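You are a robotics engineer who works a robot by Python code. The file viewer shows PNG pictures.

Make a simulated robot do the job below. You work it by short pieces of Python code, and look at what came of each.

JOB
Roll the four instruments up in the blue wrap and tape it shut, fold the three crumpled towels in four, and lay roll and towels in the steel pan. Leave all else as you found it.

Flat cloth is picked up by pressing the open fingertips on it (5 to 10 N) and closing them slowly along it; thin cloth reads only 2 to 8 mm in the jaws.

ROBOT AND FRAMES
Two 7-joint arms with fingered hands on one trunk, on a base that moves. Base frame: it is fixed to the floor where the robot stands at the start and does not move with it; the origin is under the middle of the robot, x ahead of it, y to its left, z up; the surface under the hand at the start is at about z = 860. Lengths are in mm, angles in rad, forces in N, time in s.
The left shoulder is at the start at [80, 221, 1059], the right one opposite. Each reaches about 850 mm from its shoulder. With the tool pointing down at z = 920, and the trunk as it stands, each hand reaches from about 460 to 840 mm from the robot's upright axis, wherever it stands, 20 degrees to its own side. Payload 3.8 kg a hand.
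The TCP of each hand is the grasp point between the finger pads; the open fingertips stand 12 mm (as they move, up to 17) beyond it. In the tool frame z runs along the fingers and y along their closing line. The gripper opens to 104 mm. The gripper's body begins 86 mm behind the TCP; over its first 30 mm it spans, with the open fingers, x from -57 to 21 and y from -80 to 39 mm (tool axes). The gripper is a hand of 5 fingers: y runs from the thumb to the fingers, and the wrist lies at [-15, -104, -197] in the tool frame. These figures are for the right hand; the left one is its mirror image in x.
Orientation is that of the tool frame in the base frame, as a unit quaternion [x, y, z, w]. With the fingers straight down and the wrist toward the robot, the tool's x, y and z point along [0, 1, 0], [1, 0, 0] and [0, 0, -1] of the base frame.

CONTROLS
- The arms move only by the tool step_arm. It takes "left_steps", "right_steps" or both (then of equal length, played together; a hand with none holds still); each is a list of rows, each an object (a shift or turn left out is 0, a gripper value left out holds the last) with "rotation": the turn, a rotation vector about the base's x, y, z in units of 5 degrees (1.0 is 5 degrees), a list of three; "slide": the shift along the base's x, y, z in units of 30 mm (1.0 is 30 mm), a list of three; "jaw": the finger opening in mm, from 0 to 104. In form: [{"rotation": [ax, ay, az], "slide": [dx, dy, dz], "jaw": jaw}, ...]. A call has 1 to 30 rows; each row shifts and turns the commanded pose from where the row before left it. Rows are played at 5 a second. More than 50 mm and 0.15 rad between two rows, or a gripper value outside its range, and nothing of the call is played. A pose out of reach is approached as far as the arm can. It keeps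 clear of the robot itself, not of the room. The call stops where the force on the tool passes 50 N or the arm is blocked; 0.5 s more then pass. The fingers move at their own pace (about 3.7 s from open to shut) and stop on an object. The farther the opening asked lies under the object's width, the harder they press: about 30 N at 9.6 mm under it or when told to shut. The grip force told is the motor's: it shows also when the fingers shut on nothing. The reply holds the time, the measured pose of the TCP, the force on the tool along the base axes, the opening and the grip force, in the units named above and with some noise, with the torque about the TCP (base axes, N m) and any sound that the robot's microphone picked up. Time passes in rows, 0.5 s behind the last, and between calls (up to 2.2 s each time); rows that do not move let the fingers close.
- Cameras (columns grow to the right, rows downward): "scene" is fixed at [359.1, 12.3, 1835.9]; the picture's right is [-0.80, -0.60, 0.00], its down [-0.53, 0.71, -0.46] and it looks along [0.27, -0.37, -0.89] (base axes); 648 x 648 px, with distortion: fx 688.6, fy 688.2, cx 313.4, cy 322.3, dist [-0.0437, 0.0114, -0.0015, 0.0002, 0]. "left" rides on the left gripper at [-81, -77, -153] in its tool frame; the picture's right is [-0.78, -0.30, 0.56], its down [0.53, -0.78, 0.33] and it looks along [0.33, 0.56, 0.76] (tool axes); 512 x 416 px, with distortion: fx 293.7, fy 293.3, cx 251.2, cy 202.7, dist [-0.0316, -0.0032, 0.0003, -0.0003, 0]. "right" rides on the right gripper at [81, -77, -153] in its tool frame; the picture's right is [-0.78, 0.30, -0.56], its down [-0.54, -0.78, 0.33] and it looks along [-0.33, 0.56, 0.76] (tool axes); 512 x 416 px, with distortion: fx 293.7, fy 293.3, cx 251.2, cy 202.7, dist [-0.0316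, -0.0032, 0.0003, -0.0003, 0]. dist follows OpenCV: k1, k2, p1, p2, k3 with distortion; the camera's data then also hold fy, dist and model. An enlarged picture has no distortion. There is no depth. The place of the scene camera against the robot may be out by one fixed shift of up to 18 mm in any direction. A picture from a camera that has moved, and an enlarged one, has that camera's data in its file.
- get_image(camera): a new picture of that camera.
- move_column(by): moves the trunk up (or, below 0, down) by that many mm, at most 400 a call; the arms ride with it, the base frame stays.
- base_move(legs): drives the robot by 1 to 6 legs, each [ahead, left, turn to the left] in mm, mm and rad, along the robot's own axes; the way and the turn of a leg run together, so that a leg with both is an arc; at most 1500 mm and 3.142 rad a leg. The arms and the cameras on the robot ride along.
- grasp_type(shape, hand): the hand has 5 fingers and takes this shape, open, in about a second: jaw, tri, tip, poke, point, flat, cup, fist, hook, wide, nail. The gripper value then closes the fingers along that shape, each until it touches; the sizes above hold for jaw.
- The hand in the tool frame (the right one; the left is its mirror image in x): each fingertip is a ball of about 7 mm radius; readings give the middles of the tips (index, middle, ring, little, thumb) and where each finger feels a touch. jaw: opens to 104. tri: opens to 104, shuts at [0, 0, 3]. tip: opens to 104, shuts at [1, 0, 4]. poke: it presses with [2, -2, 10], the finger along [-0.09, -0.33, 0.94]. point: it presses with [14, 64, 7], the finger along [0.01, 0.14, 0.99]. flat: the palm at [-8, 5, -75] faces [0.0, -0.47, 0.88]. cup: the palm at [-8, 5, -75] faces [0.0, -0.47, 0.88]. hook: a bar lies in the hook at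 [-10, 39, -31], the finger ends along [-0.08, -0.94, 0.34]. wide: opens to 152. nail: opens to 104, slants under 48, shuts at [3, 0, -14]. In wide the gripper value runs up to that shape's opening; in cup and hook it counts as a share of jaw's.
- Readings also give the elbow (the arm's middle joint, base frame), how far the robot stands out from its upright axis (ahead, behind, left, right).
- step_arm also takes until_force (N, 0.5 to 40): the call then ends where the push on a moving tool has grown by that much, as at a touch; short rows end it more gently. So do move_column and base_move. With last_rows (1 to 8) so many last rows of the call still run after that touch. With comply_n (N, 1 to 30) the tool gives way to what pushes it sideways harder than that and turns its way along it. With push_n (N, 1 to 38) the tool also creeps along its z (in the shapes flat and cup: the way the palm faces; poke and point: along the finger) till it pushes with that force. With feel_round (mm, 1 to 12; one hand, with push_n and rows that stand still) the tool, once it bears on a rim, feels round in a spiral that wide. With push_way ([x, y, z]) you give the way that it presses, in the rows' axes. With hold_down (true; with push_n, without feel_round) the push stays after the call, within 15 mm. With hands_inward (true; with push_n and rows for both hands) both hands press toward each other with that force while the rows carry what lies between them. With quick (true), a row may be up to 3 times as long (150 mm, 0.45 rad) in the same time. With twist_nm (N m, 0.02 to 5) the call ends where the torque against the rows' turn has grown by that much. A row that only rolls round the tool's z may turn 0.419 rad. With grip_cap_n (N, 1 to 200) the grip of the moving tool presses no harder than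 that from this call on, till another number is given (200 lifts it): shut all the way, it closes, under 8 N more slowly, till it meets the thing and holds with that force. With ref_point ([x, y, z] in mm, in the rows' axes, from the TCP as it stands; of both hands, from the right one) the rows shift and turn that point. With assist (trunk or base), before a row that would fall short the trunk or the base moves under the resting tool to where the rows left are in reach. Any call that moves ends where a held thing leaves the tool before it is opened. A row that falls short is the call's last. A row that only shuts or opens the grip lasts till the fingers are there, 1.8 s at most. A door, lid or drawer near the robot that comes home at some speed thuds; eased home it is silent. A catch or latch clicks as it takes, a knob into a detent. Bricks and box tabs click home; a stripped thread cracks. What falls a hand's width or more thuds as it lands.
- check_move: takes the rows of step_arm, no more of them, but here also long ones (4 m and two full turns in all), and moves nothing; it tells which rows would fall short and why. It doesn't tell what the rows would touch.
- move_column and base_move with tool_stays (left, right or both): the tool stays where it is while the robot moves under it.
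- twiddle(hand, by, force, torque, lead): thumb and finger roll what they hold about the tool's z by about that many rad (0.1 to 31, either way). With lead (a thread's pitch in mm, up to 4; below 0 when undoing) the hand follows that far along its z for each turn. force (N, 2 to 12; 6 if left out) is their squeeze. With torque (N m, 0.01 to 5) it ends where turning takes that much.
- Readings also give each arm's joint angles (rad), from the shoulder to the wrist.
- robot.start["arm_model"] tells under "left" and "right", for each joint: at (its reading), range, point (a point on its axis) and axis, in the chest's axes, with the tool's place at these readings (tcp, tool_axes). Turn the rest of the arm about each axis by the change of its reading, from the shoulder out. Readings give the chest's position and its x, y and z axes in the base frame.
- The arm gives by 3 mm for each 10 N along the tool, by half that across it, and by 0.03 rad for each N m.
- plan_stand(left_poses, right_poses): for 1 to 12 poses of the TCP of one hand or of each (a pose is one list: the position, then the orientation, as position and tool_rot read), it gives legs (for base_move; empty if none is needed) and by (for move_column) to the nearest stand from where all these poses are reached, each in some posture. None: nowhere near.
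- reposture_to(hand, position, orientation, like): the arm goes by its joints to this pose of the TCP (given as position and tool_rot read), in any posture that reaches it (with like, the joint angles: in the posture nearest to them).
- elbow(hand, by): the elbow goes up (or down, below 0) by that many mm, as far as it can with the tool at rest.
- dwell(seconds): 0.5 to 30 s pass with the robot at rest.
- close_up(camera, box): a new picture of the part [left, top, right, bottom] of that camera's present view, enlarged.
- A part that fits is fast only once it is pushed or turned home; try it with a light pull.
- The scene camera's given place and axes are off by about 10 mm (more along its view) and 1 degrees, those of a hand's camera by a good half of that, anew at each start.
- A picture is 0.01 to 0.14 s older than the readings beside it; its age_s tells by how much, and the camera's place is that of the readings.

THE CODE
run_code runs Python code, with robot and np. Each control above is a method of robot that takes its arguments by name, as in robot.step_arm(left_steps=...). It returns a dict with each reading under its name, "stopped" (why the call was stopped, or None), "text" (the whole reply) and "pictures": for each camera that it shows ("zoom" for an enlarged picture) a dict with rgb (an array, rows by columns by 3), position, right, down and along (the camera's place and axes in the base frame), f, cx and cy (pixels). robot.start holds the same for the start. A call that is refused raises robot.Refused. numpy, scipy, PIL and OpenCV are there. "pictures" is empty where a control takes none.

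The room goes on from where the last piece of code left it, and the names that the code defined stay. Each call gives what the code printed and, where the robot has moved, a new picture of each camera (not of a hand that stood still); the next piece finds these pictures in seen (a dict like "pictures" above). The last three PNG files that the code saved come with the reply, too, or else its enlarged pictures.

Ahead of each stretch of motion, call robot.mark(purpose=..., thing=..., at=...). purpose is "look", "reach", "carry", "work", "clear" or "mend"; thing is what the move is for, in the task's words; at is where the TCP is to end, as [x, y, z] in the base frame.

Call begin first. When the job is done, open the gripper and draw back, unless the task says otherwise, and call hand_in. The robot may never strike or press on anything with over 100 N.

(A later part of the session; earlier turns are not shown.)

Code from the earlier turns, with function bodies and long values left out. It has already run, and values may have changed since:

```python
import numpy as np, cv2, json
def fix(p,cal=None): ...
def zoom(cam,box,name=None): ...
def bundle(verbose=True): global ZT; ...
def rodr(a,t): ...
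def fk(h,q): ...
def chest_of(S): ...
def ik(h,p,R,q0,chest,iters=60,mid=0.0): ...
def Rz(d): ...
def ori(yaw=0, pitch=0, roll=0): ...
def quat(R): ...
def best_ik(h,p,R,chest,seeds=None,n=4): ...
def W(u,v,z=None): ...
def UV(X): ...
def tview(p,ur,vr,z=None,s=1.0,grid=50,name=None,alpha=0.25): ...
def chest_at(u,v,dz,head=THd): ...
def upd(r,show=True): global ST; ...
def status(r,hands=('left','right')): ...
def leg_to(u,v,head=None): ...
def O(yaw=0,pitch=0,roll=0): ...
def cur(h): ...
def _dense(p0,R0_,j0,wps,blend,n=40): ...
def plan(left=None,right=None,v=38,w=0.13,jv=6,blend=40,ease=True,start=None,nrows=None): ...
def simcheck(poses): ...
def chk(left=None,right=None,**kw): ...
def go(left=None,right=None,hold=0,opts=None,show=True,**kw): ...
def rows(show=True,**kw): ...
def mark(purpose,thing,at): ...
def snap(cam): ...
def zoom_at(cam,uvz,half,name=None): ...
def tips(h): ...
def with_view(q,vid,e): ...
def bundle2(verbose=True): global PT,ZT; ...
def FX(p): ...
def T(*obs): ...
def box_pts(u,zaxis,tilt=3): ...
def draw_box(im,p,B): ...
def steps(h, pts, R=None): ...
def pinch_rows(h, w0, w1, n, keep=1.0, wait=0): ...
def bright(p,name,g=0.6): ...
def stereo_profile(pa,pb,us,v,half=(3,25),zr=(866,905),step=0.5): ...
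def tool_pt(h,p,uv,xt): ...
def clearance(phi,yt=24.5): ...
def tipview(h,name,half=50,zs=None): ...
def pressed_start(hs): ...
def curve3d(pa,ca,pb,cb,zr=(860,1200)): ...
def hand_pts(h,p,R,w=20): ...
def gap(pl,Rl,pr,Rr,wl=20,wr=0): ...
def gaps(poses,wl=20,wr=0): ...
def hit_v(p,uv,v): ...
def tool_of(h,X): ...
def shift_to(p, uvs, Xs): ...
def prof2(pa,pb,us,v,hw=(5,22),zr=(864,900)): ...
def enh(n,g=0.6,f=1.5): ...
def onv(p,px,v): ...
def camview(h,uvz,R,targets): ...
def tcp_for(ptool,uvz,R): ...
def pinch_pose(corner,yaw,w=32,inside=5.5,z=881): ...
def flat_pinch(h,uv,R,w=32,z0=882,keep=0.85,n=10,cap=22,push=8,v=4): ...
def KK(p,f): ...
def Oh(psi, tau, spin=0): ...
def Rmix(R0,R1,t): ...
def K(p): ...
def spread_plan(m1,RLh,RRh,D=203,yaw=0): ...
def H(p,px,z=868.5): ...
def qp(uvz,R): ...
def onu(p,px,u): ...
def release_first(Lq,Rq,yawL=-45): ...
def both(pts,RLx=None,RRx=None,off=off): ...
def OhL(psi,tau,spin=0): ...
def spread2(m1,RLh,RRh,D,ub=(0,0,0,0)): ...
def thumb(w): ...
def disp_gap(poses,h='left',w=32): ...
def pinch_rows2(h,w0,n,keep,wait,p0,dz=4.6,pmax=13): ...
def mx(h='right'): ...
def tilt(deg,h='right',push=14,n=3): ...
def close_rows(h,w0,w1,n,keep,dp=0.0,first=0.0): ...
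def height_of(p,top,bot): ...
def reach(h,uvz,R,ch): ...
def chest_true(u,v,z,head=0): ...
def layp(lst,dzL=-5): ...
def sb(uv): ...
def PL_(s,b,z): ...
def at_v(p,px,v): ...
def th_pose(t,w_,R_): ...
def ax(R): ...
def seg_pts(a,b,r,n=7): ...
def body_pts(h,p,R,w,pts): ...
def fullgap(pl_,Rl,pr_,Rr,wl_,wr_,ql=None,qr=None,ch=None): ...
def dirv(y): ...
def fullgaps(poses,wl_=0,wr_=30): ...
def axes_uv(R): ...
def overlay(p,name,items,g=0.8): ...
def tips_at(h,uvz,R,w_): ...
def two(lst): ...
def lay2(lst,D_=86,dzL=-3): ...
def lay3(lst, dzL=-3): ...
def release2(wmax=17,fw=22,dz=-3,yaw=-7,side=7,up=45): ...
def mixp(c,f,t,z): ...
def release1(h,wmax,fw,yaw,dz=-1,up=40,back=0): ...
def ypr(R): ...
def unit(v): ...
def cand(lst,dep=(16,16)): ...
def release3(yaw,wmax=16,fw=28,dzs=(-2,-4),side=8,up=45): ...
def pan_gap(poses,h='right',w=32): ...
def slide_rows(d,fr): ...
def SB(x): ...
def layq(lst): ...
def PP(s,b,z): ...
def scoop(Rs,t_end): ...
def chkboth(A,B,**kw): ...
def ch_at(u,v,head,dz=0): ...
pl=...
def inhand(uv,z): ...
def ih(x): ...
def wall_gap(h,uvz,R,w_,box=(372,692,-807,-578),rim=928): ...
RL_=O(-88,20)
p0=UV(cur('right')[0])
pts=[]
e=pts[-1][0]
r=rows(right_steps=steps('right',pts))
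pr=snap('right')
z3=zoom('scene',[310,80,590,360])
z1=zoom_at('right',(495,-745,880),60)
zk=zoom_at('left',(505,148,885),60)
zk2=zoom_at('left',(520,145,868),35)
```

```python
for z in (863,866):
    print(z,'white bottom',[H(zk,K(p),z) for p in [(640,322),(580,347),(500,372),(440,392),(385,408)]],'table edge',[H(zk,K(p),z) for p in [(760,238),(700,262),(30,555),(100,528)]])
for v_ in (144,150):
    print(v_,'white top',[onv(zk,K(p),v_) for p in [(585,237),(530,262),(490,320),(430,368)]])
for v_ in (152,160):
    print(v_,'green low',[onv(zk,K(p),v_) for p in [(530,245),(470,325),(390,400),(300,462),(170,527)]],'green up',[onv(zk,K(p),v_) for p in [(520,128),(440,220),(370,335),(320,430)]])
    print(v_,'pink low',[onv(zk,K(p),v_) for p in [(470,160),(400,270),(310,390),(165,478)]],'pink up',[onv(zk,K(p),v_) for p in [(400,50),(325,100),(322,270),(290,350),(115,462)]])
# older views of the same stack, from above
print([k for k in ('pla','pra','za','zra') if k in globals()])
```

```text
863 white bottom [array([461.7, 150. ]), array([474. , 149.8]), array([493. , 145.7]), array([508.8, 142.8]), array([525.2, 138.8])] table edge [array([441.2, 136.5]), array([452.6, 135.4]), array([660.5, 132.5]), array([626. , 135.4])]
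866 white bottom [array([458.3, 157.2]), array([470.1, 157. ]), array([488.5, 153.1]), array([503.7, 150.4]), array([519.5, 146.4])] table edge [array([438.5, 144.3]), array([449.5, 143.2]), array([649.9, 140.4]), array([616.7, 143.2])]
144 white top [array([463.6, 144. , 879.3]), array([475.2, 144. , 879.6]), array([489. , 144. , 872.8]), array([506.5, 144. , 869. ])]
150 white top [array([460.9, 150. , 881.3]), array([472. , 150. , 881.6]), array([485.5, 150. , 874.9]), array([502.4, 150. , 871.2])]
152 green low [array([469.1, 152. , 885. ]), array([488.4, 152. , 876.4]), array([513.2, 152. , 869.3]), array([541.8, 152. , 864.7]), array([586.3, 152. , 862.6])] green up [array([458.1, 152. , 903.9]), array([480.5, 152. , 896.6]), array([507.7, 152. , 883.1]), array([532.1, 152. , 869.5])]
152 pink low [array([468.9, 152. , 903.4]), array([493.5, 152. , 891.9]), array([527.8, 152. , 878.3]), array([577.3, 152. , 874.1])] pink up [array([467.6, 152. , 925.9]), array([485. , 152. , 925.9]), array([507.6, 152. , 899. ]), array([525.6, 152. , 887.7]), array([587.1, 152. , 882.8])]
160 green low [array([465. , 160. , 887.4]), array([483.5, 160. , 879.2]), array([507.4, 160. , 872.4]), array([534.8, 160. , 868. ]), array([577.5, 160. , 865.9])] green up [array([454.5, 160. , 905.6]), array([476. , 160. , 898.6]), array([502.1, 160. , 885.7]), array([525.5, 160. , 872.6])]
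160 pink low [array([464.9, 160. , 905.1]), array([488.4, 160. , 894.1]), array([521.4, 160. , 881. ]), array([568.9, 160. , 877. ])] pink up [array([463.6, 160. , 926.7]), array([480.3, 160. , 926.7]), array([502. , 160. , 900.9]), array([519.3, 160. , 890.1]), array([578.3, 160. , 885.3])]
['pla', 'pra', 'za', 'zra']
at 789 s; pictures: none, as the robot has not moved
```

```python
RK=O(-70,50)
tw=[((478,185,848),84),((481,147,849),84),((483,144.5,858),84),((485,143,870),84),((494,134,875),82),((510,119,876),74)]
A=[(th_pose(np.array(t,float),w_,RK)[0],RK,w_) for t,w_ in tw]
for a in A: print(a[0].round(),tips_at('left',a[0],RK,a[2]).round().tolist())
A2=A+[(th_pose(np.array((510,119,877.)),22,RK)[0],RK,22)]
out,poses=plan(A2,None,v=20,jv=5.5,blend=6)
print(len(out['left_steps']),robot.check_move(**out)['text'].split('\nleft fingertips')[0][:400])
# door frame / wall on the right, from the scene picture (floor level)
ps=snap('scene')
for p in [(357,78),(377,70),(648,200),(648,228),(145,240)]: print(p,H(ps,p,0))
```

```text
[488. 158. 888.] [[494.0, 124.0, 923.0], [510.0, 129.0, 923.0], [524.0, 137.0, 926.0], [478.0, 186.0, 848.0]]
[491. 120. 889.] [[497.0, 86.0, 924.0], [513.0, 91.0, 924.0], [527.0, 99.0, 927.0], [481.0, 148.0, 849.0]]
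[493. 117. 898.] [[499.0, 83.0, 933.0], [515.0, 89.0, 933.0], [529.0, 96.0, 936.0], [483.0, 145.0, 858.0]]
[495. 116. 910.] [[501.0, 82.0, 945.0], [517.0, 87.0, 945.0], [531.0, 95.0, 948.0], [485.0, 144.0, 870.0]]
[504. 107. 914.] [[510.0, 74.0, 948.0], [526.0, 79.0, 948.0], [540.0, 87.0, 951.0], [494.0, 135.0, 875.0]]
[519.  95. 912.] [[524.0, 64.0, 943.0], [540.0, 69.0, 943.0], [554.0, 77.0, 946.0], [510.0, 120.0, 876.0]]
19 every row is in reach
(357, 78) [ 1272.4 -1808.4]
(377, 70) [ 1228.5 -1884.1]
(648, 200) [  152.4 -1817.1]
(648, 228) [  115.7 -1705.1]
(145, 240) [1501.8 -816.8]
at 789 s; pictures: scene
```

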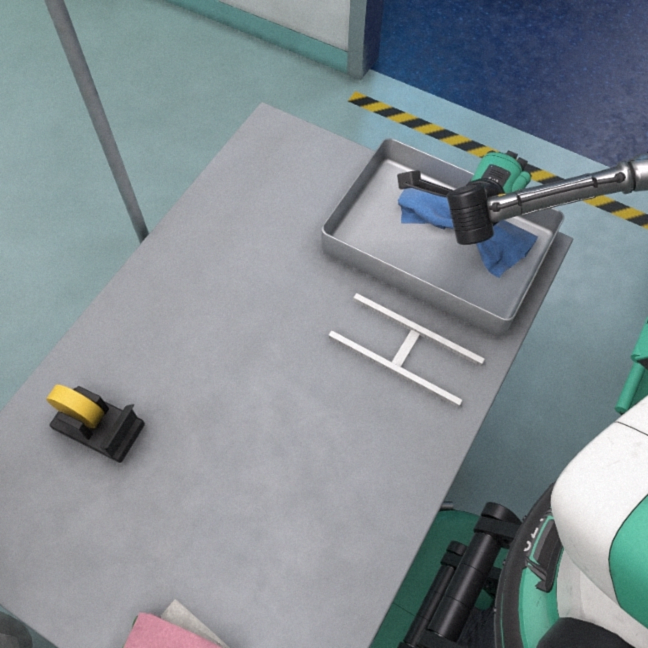

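```python
tw=[((478,200,849),90),((480,165,849),92),((481,147,850),92)]
A=[(th_pose(np.array(t,float),w_,RK)[0],RK,w_) for t,w_ in tw]
B=[((488,-750,1000),O(-84,14),None),((484,-765,1030),O(-78,6),None),((480,-785,1050),O(-72,0),None)]
out,poses=plan(A,B,v=[22,18,12],w=0.1,jv=5.5,blend=12)
txt=robot.check_move(**out)['text'].split('\nleft fingertips')[0]; print(len(out['left_steps']),txt[:300])
if 'every row' in txt:
    mark('reach','towels',A[-1][0])
    r=rows(**out); print(r.get('left_touch'),tips('left'))
    zk=zoom_at('left',(492,142,872),45); overlay(zk,'k.png',[(tips('left')[4],(0,255,0))],g=0.55)
```

```text
9 every row is in reach
t 791.5 stopped: None
  left uvz [491.3 116.6 892.9] ypr [-70.3  50.    0.4] F [0.8, 0.8, -1.5] w 91.3 gf 0.1 q [-0.19  0.83  0.2   1.35  2.42 -1.52 -1.82]
  right uvz [ 480.3 -785.  1049.8] ypr [-72.1   0.1  -0. ] F [-0.4, -0.1, -0.3] w 61.2 gf 0.1 q [ 1.6   1.85 -1.5   2.09  0.95 -1.56  1.5 ]
  extra {"left joints allow a turn about the tool's z of": [1.571, -1.571], "right joints allow a turn about the tool's z of": [0.698, -3.665]}
None [[497.6  79.3 930.7]
 [514.3  84.8 930.5]
 [528.3  93.9 933.7]
 [538.7 111.8 944.2]
 [480.1 147.5 850.2]]
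at 791 s; pictures: scene, right, left, k.png
```

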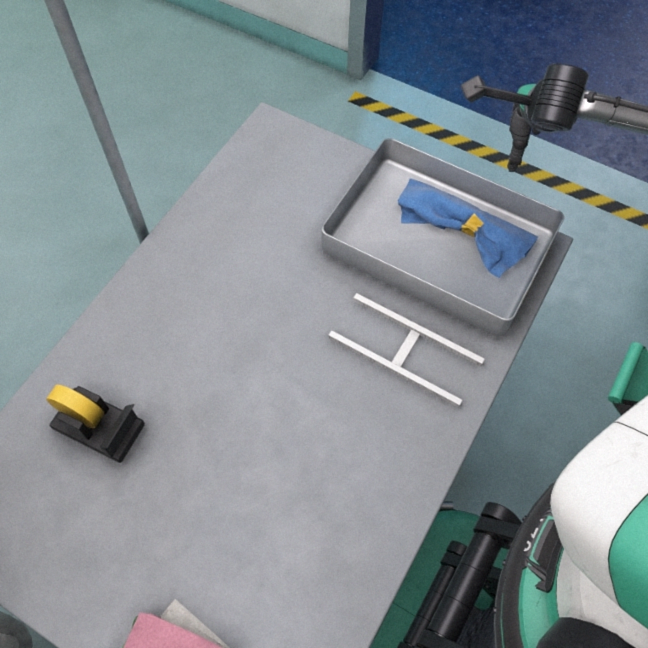

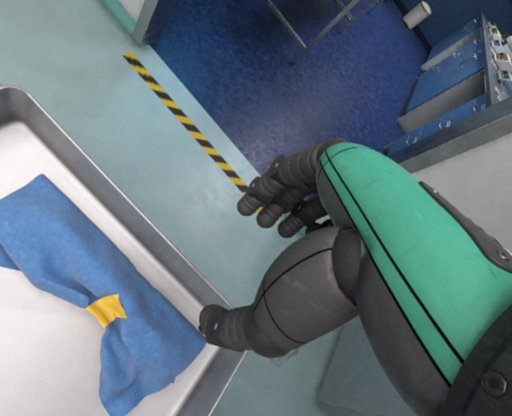

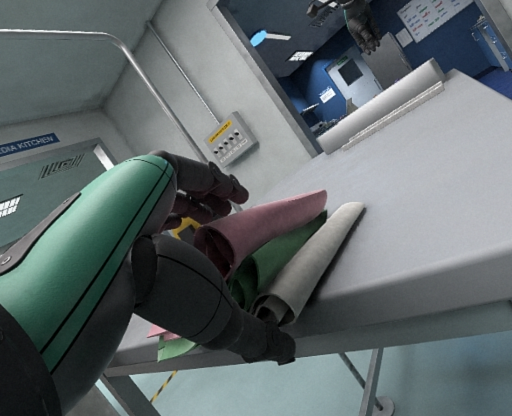

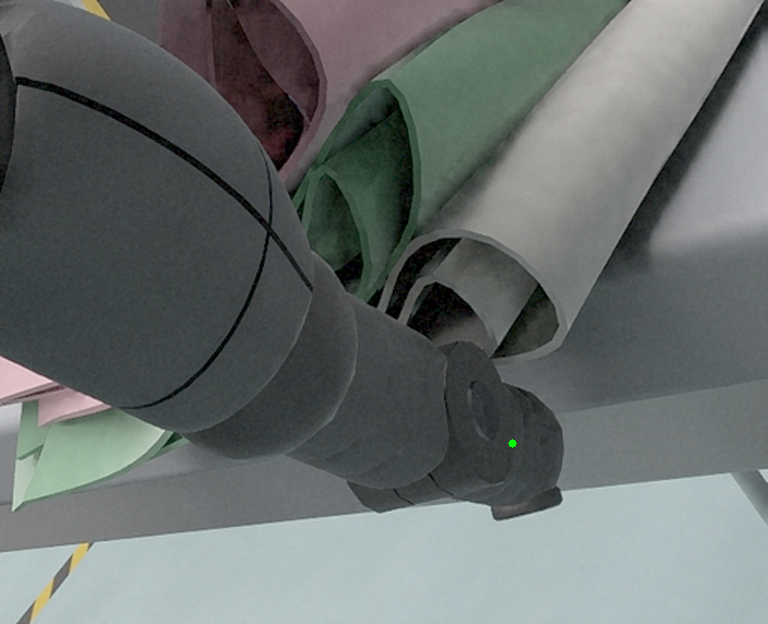

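```python
a=[(405,320),(415,292),(435,280),(465,295),(490,330)]
b=[(560,245),(620,165),(660,105),(690,82),(740,110),(762,160),(740,205)]
print('white inner',curve3d(zk,[K(p) for p in a],zk2,[K(p) for p in b],zr=(850,900)))
a=[(385,305),(395,265),(420,240),(455,232)]
b=[(540,215),(590,150),(620,90),(665,45),(710,22),(765,15)]
print('white outer',curve3d(zk,[K(p) for p in a],zk2,[K(p) for p in b],zr=(850,900)))
print('green corner',T((zk,K((14,510))),(pl,(237.5,264.5))))
for z in (861,863,865): print(z,'white bottom',H(zk,K((520,358)),z),'table edge',H(zk,K((700,250)),z),H(zk,K((760,243)),z))
print(UV(zk['position']))
```

```text
white inner [[485.9 145.  871.    0.3]
 [473.7 150.4 878.    2.1]
 [483.  138.7 872.    0.1]
 [469.2 147.7 874.    0.9]
 [469.7 147.4 868.    1.3]]
white outer [[485.6 146.5 875.    0.2]
 [478.2 146.7 880.5   5.4]
 [484.1 135.5 877.    5.7]
 [467.5 144.  881.    0.2]]
green corner (array([587.8, 164.5, 866.4]), array([0.6, 0.6]))
861 white bottom [471.4 144.7] table edge [446.5 130.7] [436.8 132.4]
863 white bottom [468.2 147.4] table edge [444.  133.8] [434.6 135.5]
865 white bottom [465.1 150.2] table edge [441.6 136.9] [432.4 138.6]
[357.74369329 244.64402693 932.1       ]
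at 791 s; pictures: none, as the robot has not moved
```

```python
tw=[(481,144.5,851),(481.5,143,854),(482,142.8,859),(482.5,142.3,864),(484,139.8,869),(486,135.5,873),(489,130,875)]
pts=[th_pose(np.array(t,float),92,RK) for t in tw]; pts=[(p,None,R) for p,w_,R in pts]
r=rows(left_steps=steps('left',pts)); print(r.get('left_touch'),tips('left')[4])
zk3=zoom_at('left',(495,138,885),55); overlay(zk3,'k.png',[(tips('left')[4],(0,255,0))],g=0.55)
zs=zoom('scene',[100,548,260,648]); bright(zs,'s.png',0.85)
```

```text
t 793.3 stopped: None
  left uvz [499.9 100.8 917.4] ypr [-69.6  50.1  -0.5] F [0.9, 0.9, -1.8] w 91.3 gf 0.0 q [-0.21  0.85  0.21  1.45  2.43 -1.45 -1.75]
  extra {"left joints allow a turn about the tool's z of": [1.571, -1.396]}
None [488.3 131.5 874.6]
at 793 s; pictures: scene, left, k.png, s.png
```

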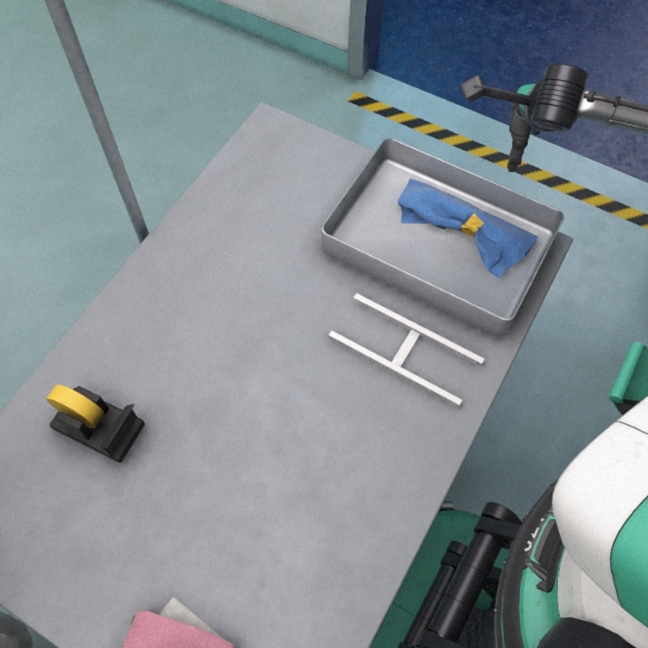

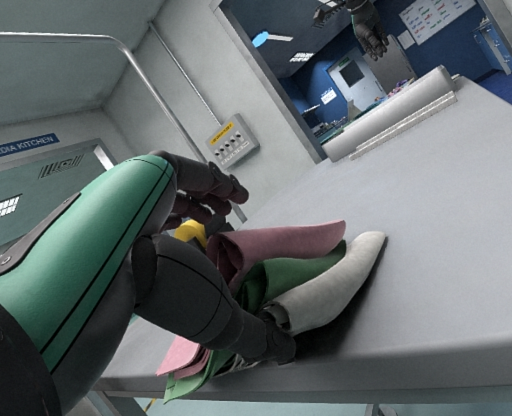

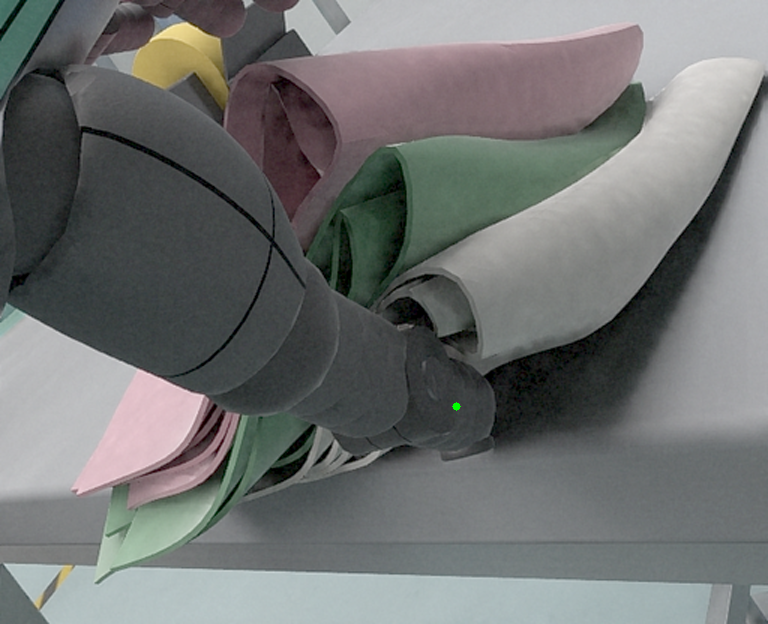

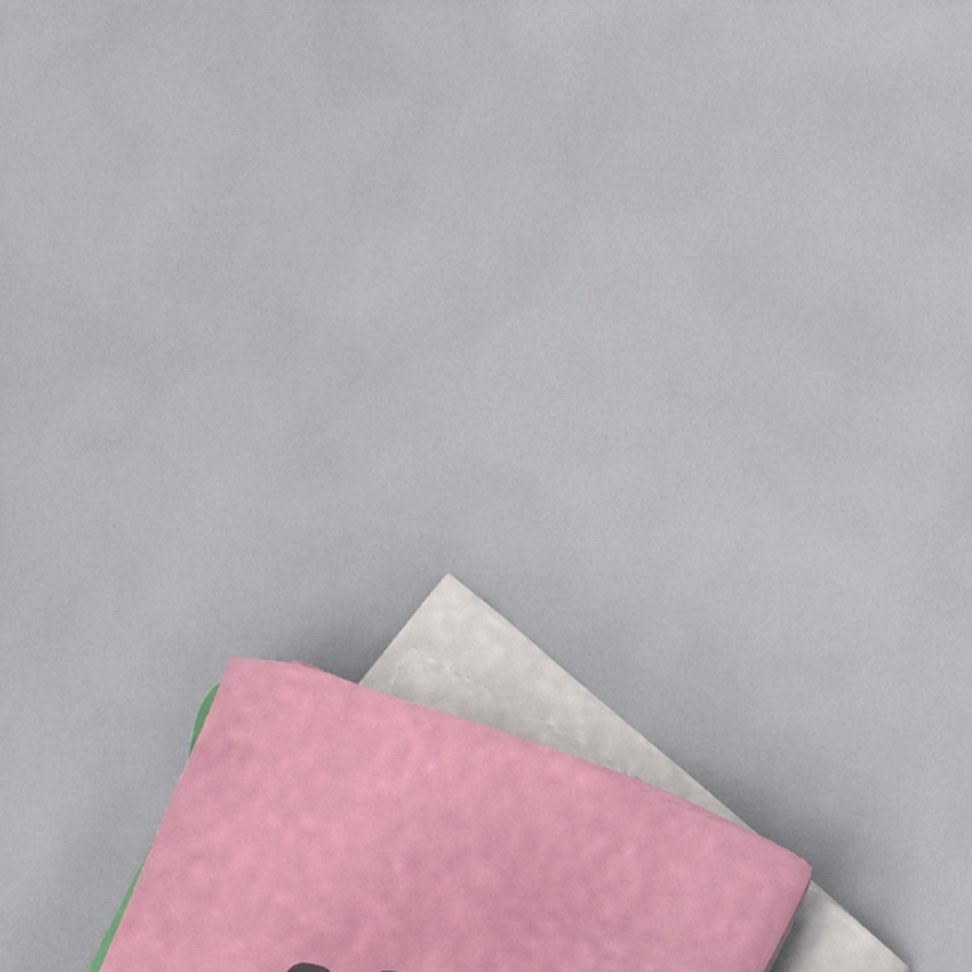

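```python
t0=np.array([489,130,875.]); t1=np.array([503,121,877.]); pts=[]
for f in (0.1,0.25,0.42,0.6,0.78,0.92,1.0):
    R_=O(-70,50+14*min(1,f*1.25)); w_=92-34*f; t=t0+(t1-t0)*f**1.8+[0,0,1.5*np.sin(np.pi*f)]
    pts.append(th_pose(t,w_,R_))
sl=steps('left',pts)
print(tips_at('left',pts[-1][0],pts[-1][2],58).round())
txt=robot.check_move(left_steps=sl)['text'].split('\nleft fingertips')[0]; print(txt[:300])
A_,ra=hand_pts('left',W(*pts[-1][0]),pts[-1][2],58); A_=UV(A_); print([(a.round().tolist(),r_) for a,r_ in zip(A_,ra) if a[2]-r_<872])
if 'every row' in txt:
    r=rows(left_steps=sl); print(r.get('left_touch'),tips('left')[4])
    zk3=zoom_at('left',(500,130,890),60); overlay(zk3,'k.png',[(tips('left')[4],(0,255,0))],g=0.55)
    zs=zoom('scene',[100,548,260,648]); bright(zs,'s.png',0.85)
```

```text
[[508.  89. 942.]
 [524.  95. 941.]
 [538. 103. 944.]
 [503. 122. 877.]]
every row is in reach
[([503.0, 122.0, 878.0], np.float64(8.0)), ([496.0, 139.0, 872.0], np.float64(10.0)), ([487.0, 166.0, 878.0], np.float64(12.0)), ([445.0, 323.0, 904.0], np.float64(52.0))]
t 795.2 stopped: None
  left uvz [507.2 108.4 910.4] ypr [-70.2  63.8   0.2] F [1.1, 1.0, -2.2] w 56.2 gf 0.0 q [-0.04  0.73  0.15  1.18  2.51 -1.66 -1.85]
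  extra {"left joints allow a turn about the tool's z of": [1.222, -1.745]}
None [502.5 120.3 878.2]
at 795 s; pictures: scene, left, k.png, s.png
```

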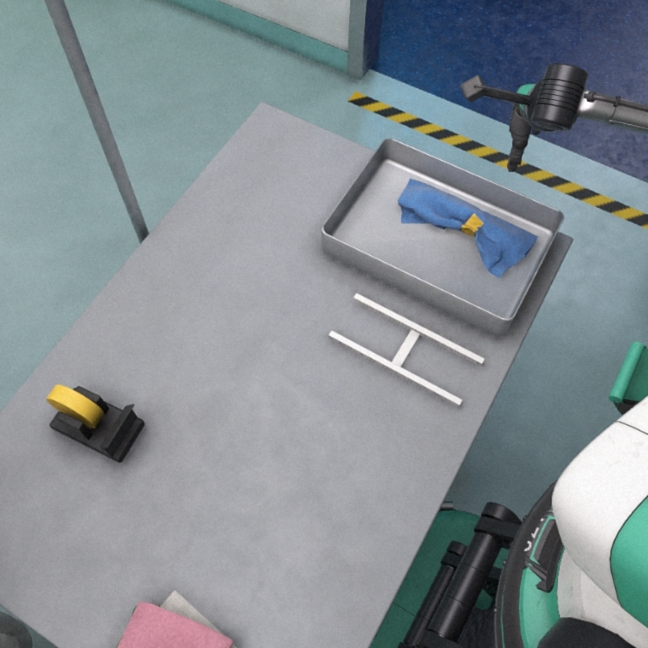

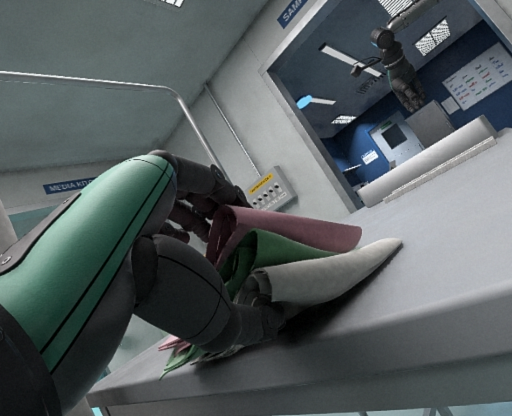

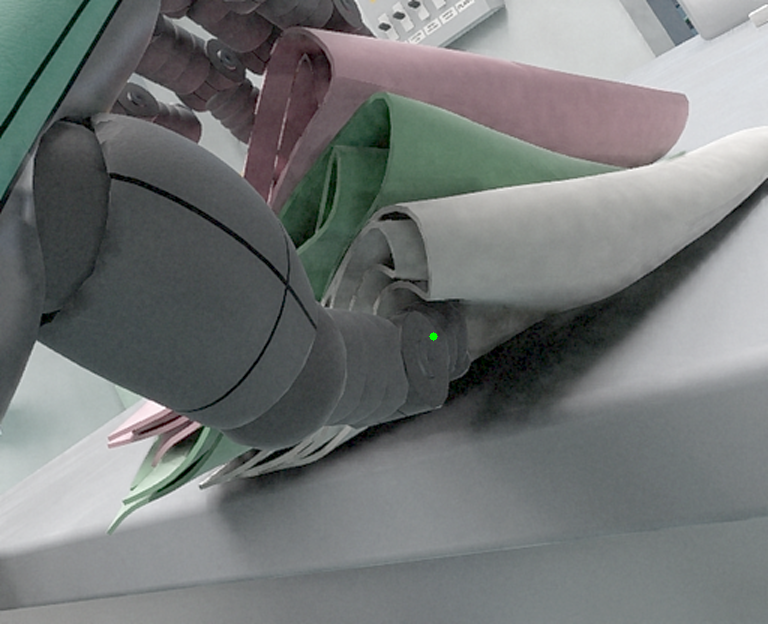

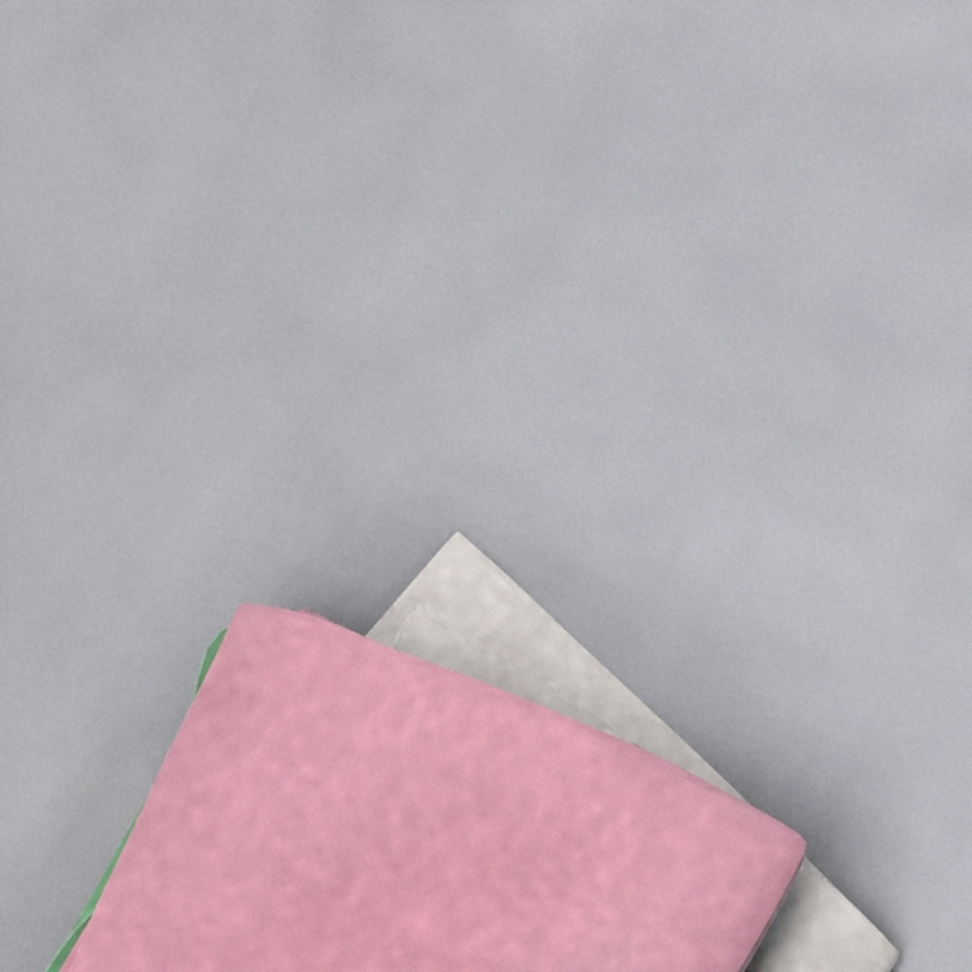

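```python
RK=O(-70,64); t1=np.array([503,120.5,878.5])
pts=[th_pose(t1,w_,RK) for w_ in (51,45.5,40,34.5,29,23.5)]
pts+=[(th_pose(t1,20,RK)[0],w_,RK) for w_ in (18,12,5)]+[(th_pose(t1,20,RK)[0],None,RK)]*2
r=rows(left_steps=steps('left',pts),grip_cap_n=22); print(r.get('left_touch'),tips('left'))
zk3=zoom_at('left',(503,120,890),60); overlay(zk3,'k.png',[(tips('left')[4],(0,255,0))],g=0.55)
zs=zoom('scene',[100,548,260,648]); bright(zs,'s.png',0.85)
```

```text
t 799.5 stopped: None
  left uvz [505.  116.3 895.6] ypr [-70.4  64.2   0.4] F [1.5, 0.4, -2.0] w 7.4 gf 9.4 q [ 0.    0.72  0.13  1.08  2.5  -1.71 -1.89]
  extra {'left_mean force': [1.4, 0.32, -1.99], 'right_mean force': [-0.24, 0.39, -0.1], "left joints allow a turn about the tool's z of": [1.222, -1.745]}
None [[501.6 107.  903.3]
 [518.  111.9 902.5]
 [533.1 122.7 901.9]
 [542.8 138.1 906.1]
 [504.3 118.7 883. ]]
at 799 s; pictures: scene, left, k.png, s.png
```

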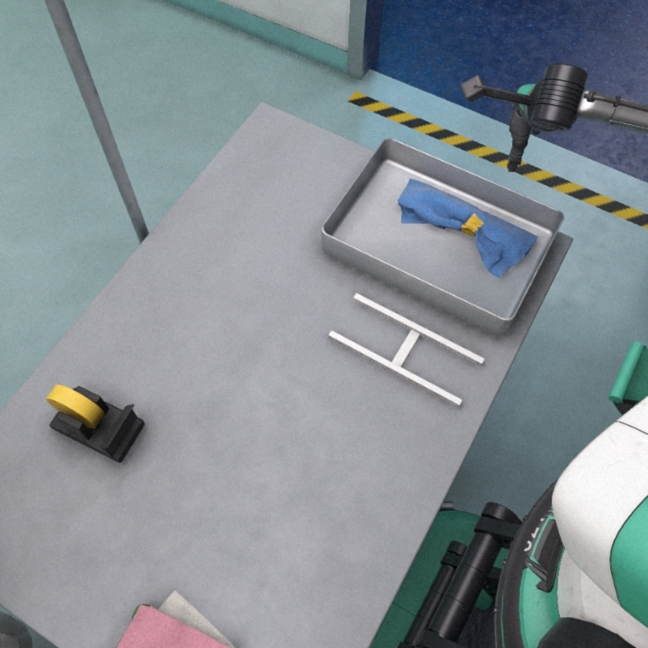

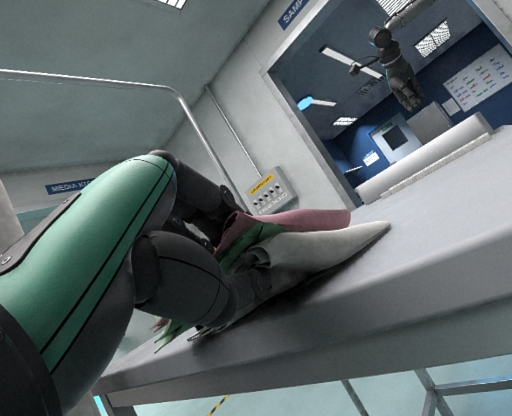

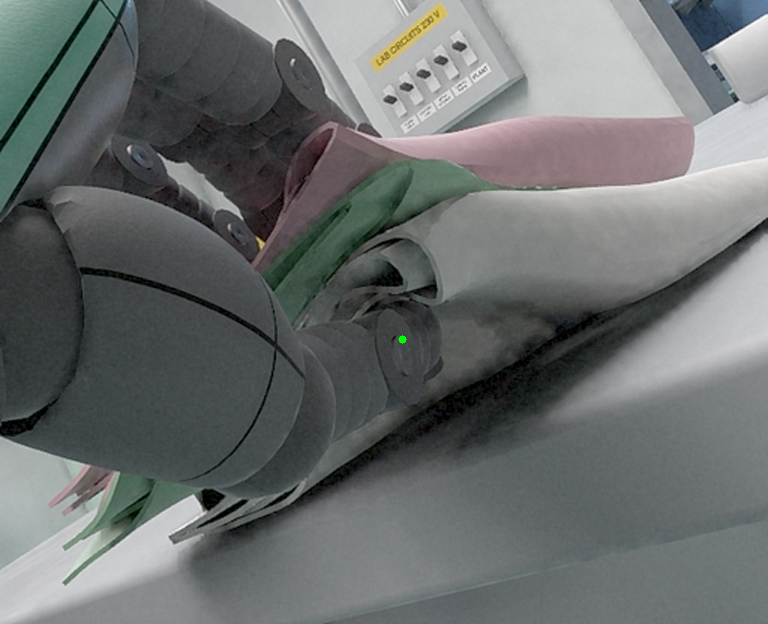

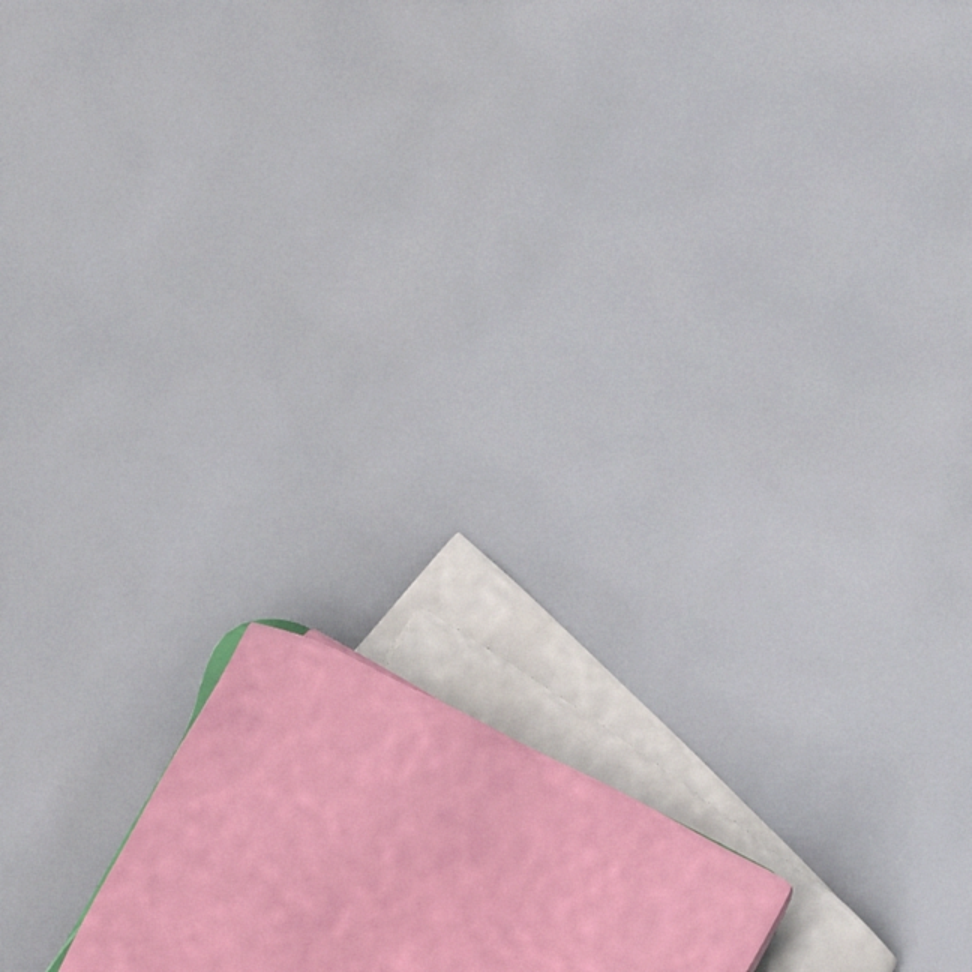

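```python
p0=UV(cur('left')[0])
pts=[(p0,0,RK),(p0,None,RK)]+[(p0+[dz*0.08,-dz*0.25,dz],None,O(-70+dz*0.08,64)) for dz in (3,9,19,32,47,62,72)]
sl=steps('left',pts)
txt=robot.check_move(left_steps=sl)['text'].split('\nleft fingertips')[0]; print(txt[:300])
if 'every row' in txt:
    mark('carry','towels',pts[-1][0])
    r=rows(left_steps=sl)
    pl=snap('left'); bright(pl,'l.png',0.6)
    zs=zoom('scene',[80,488,280,648]); bright(zs,'s.png',0.85)
```

```text
every row is in reach
t 801.8 stopped: None
  left uvz [509.7  98.9 967.9] ypr [-64.4  63.8   0.1] F [1.5, 0.8, -2.7] w 0.0 gf 21.9 q [-0.2   0.65  0.39  1.49  2.46 -1.49 -1.66]
  extra {"left joints allow a turn about the tool's z of": [1.571, -1.571]}
at 802 s; pictures: scene, left, l.png, s.png
```

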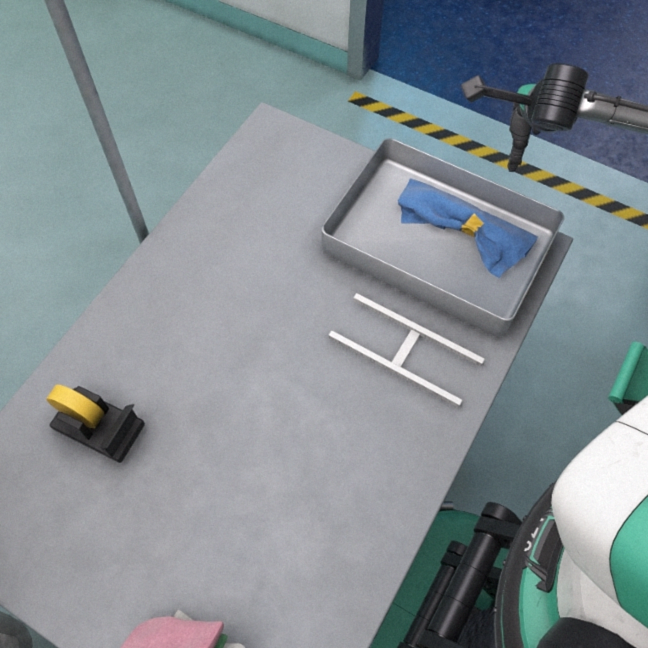

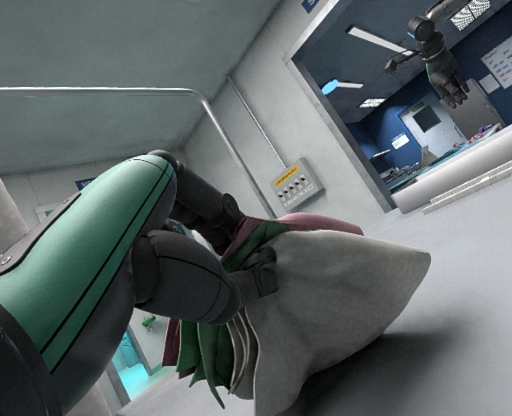

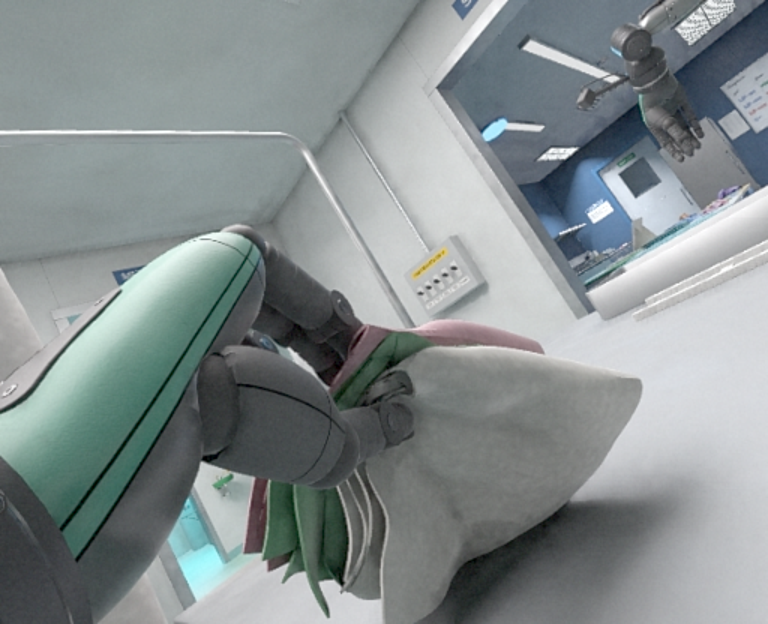

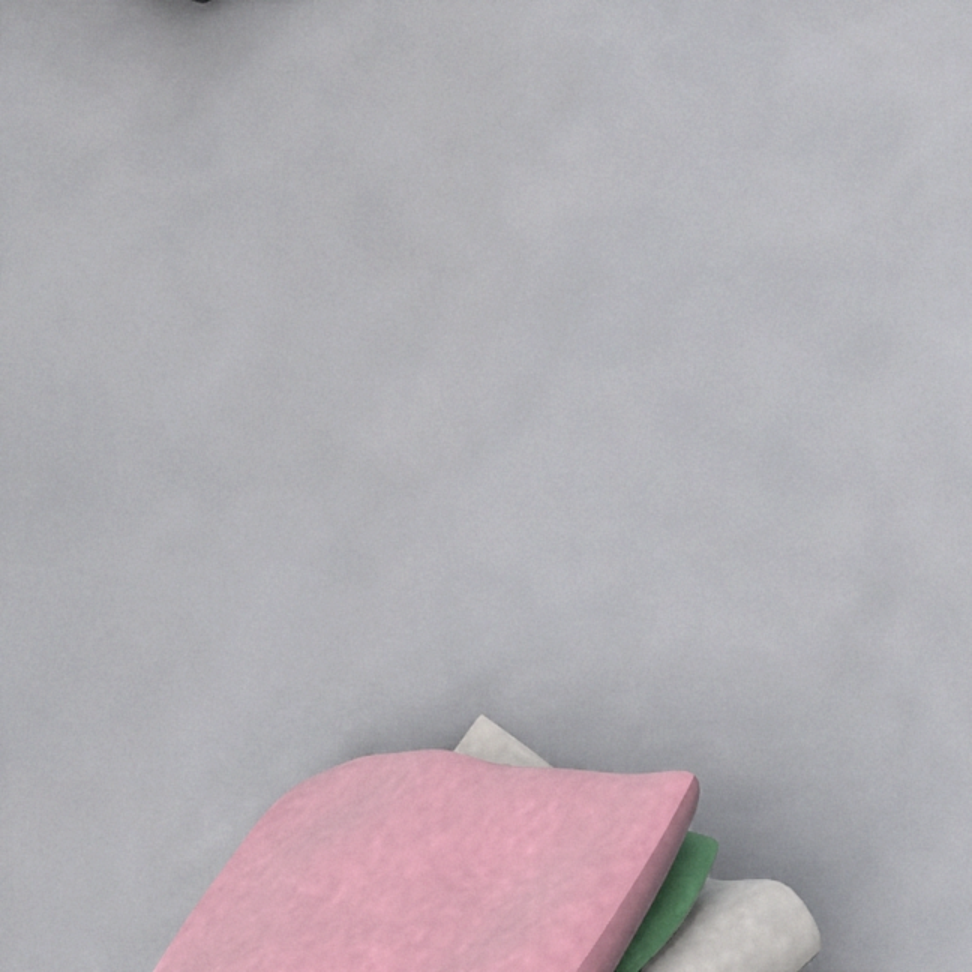

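```python
print(tips('left'))
zb_=zoom('scene',[360,330,648,648]); bright(zb_,'s.png',0.6)
print({k:(v if not isinstance(v,dict) else list(v.keys())) for k,v in robot.start.items() if k in ('stands out','robot x, y, heading','pictures')})
bright(robot.start['pictures']['scene'],'a.png',0.7)
```

```text
[[507.6  89.1 972.9]
 [523.1  98.3 969.9]
 [535.  110.9 968.3]
 [544.3 126.7 974.1]
 [506.5 100.8 953.1]]
{'robot x, y, heading': [1.4, 0.2, -0.001], 'stands out': [670.0, 320.0, 330.0, 570.0], 'pictures': ['scene', 'right', 'left']}
at 802 s; pictures: s.png, a.png
```

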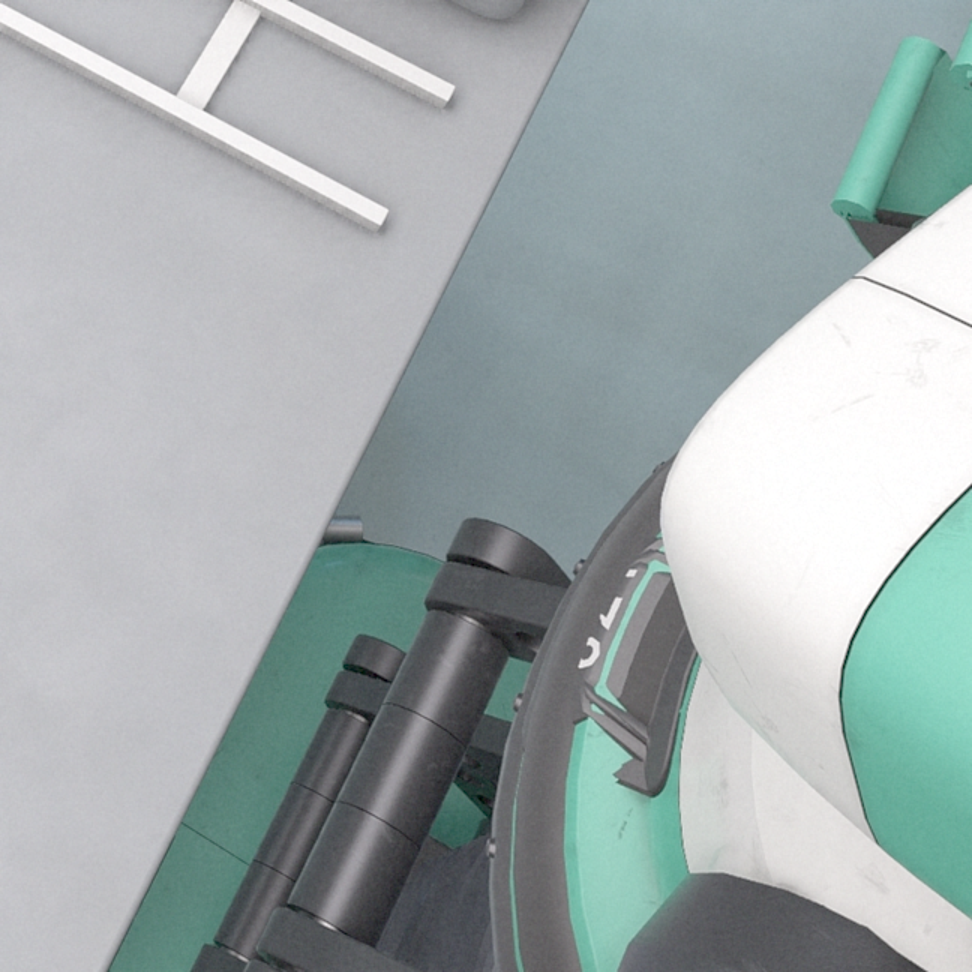

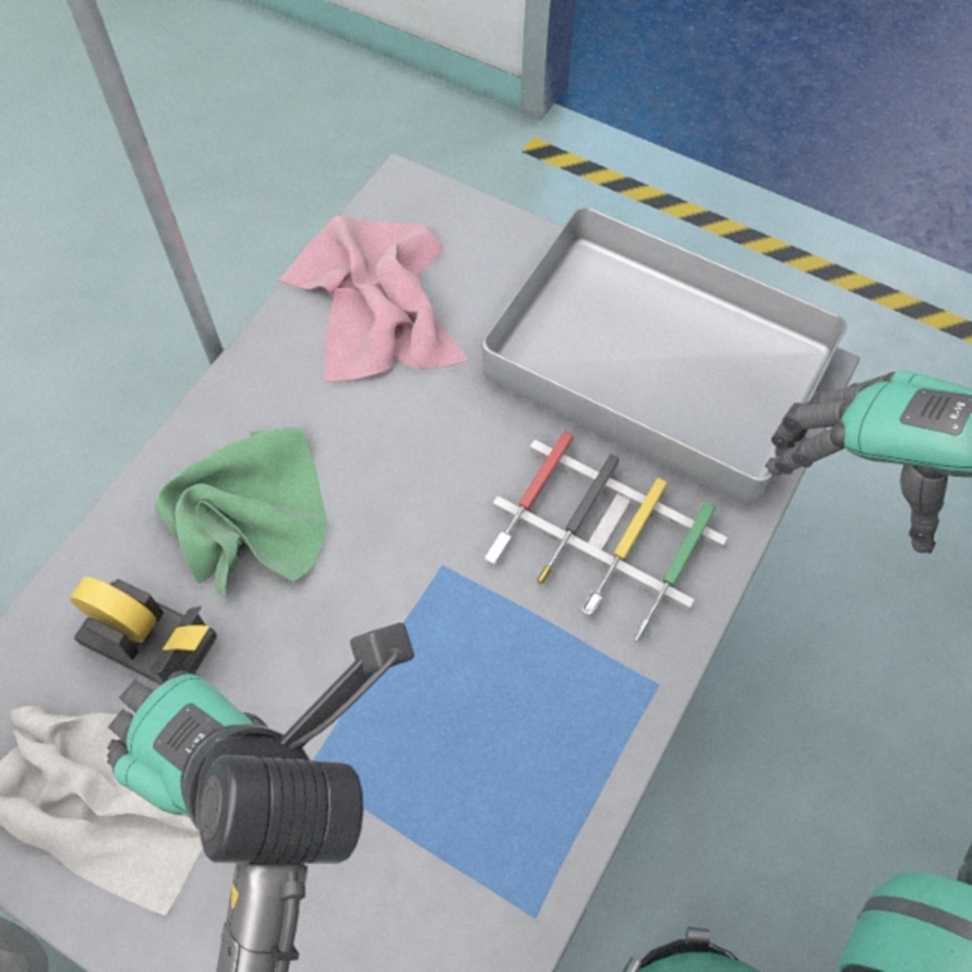

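```python
for z in (100,200,300):
    print(z,'deck',[(H(zb_,K(p),z)-[132,-232.5]).round() for p in [(325,543),(380,546),(440,558)]],'stub',(H(zb_,K((360,525)),z)-[132,-232.5]).round())
for z in (500,650,800):
    print(z,'knee',[(H(zb_,K(p),z)-[132,-232.5]).round() for p in [(460,525),(428,600),(260,950),(352,640),(195,965)]])
# table legs as seen from the left camera (earlier view at the stack)
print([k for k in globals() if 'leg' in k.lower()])
print(robot.start['pictures'].keys())
bright(robot.start['pictures']['right'],'a.png',0.7); bright(robot.start['pictures']['left'],'b.png',0.7)
```

```text
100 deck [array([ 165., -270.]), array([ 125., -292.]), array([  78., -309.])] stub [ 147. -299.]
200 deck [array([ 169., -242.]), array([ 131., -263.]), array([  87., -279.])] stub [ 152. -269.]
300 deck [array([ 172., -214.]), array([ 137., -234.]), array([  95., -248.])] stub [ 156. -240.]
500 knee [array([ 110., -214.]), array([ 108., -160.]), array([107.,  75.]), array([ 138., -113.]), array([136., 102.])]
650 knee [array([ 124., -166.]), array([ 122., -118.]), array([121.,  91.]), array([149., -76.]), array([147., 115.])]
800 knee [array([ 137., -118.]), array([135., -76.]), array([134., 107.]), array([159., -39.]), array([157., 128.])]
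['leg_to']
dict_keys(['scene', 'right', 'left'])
at 802 s; pictures: a.png, b.png
```

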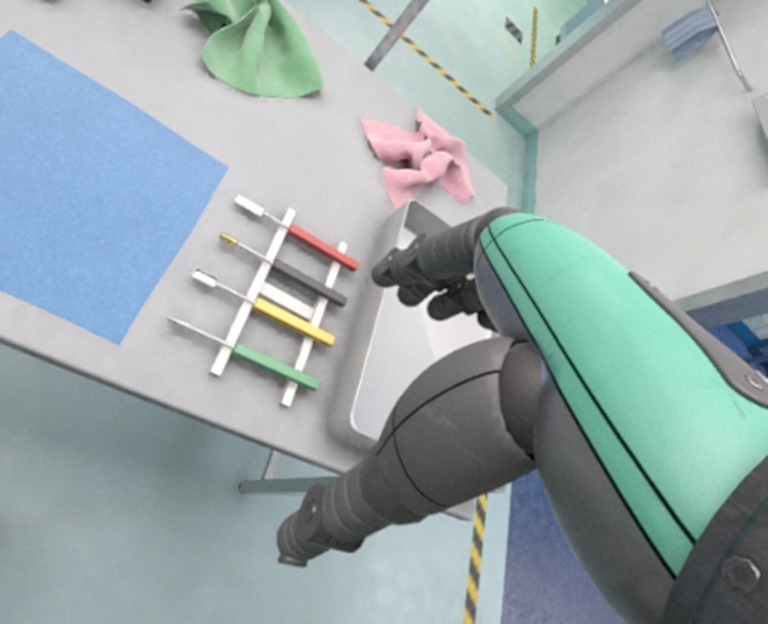

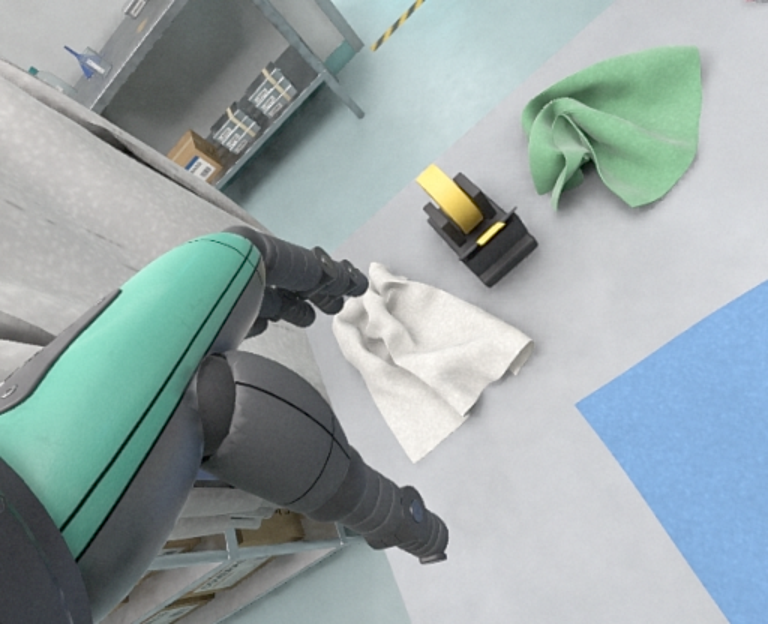

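```python
p0r=robot.start['pictures']['right']
print('leg foot',H(p0r,K((240,487)),0),'leg top',H(p0r,K((330,486)),500),H(p0r,K((330,486)),600))
POS=[((630,-640,1050),O(15,50,10)),((625,-640,975),O(15,46,8)),((590,-670,930),O(18,38,3)),((560,-685,895),O(20,30))]
for st in [(120,-440,-25),(100,-480,-20),(100,-480,-35),(100,-480,-50),(70,-510,-20),(70,-510,-35),(30,-580,-15),(30,-580,-30)]:
    ch=ch_at(*st); print(st,round(np.hypot(362-st[0],-780-st[1])),[reach('left',p,R,ch) for p,R in POS])
for p,R in POS: print(wall_gap('left',p,R,10))
```

```text
leg foot [ 370.  -789.2] leg top [ 373.5 -800.5] [ 356.7 -748.1]
(120, -440, -25) 417 [(0.14, 519), (0.16, 530), (0.11, 546), (0.08, 551)]
(100, -480, -20) 398 [(0.18, 508), (0.21, 519), (0.16, 532), (0.13, 535)]
(100, -480, -35) 398 [(0.28, 459), (0.29, 473), (0.24, 488), (0.21, 493)]
(100, -480, -50) 398 [(0.36, 406), (0.36, 423), (0.29, 440), (0.26, 446)]
(70, -510, -20) 398 [(0.25, 497), (0.26, 509), (0.23, 519), (0.21, 521)]
(70, -510, -35) 398 [(0.35, 446), (0.35, 460), (0.29, 473), (0.26, 476)]
(30, -580, -15) 388 [(0.34, 483), (0.33, 496), (0.29, 501), (0.28, 500)]
(30, -580, -30) 388 [(0.45, 430), (0.47, 445), (0.4, 453), (0.36, 453)]
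[125, 123, 125, 120]
[68, 67, 65, 52]
[44, 81, 47, 40]
[34, 103, 39, 53]
at 802 s; pictures: none, as the robot has not moved
```

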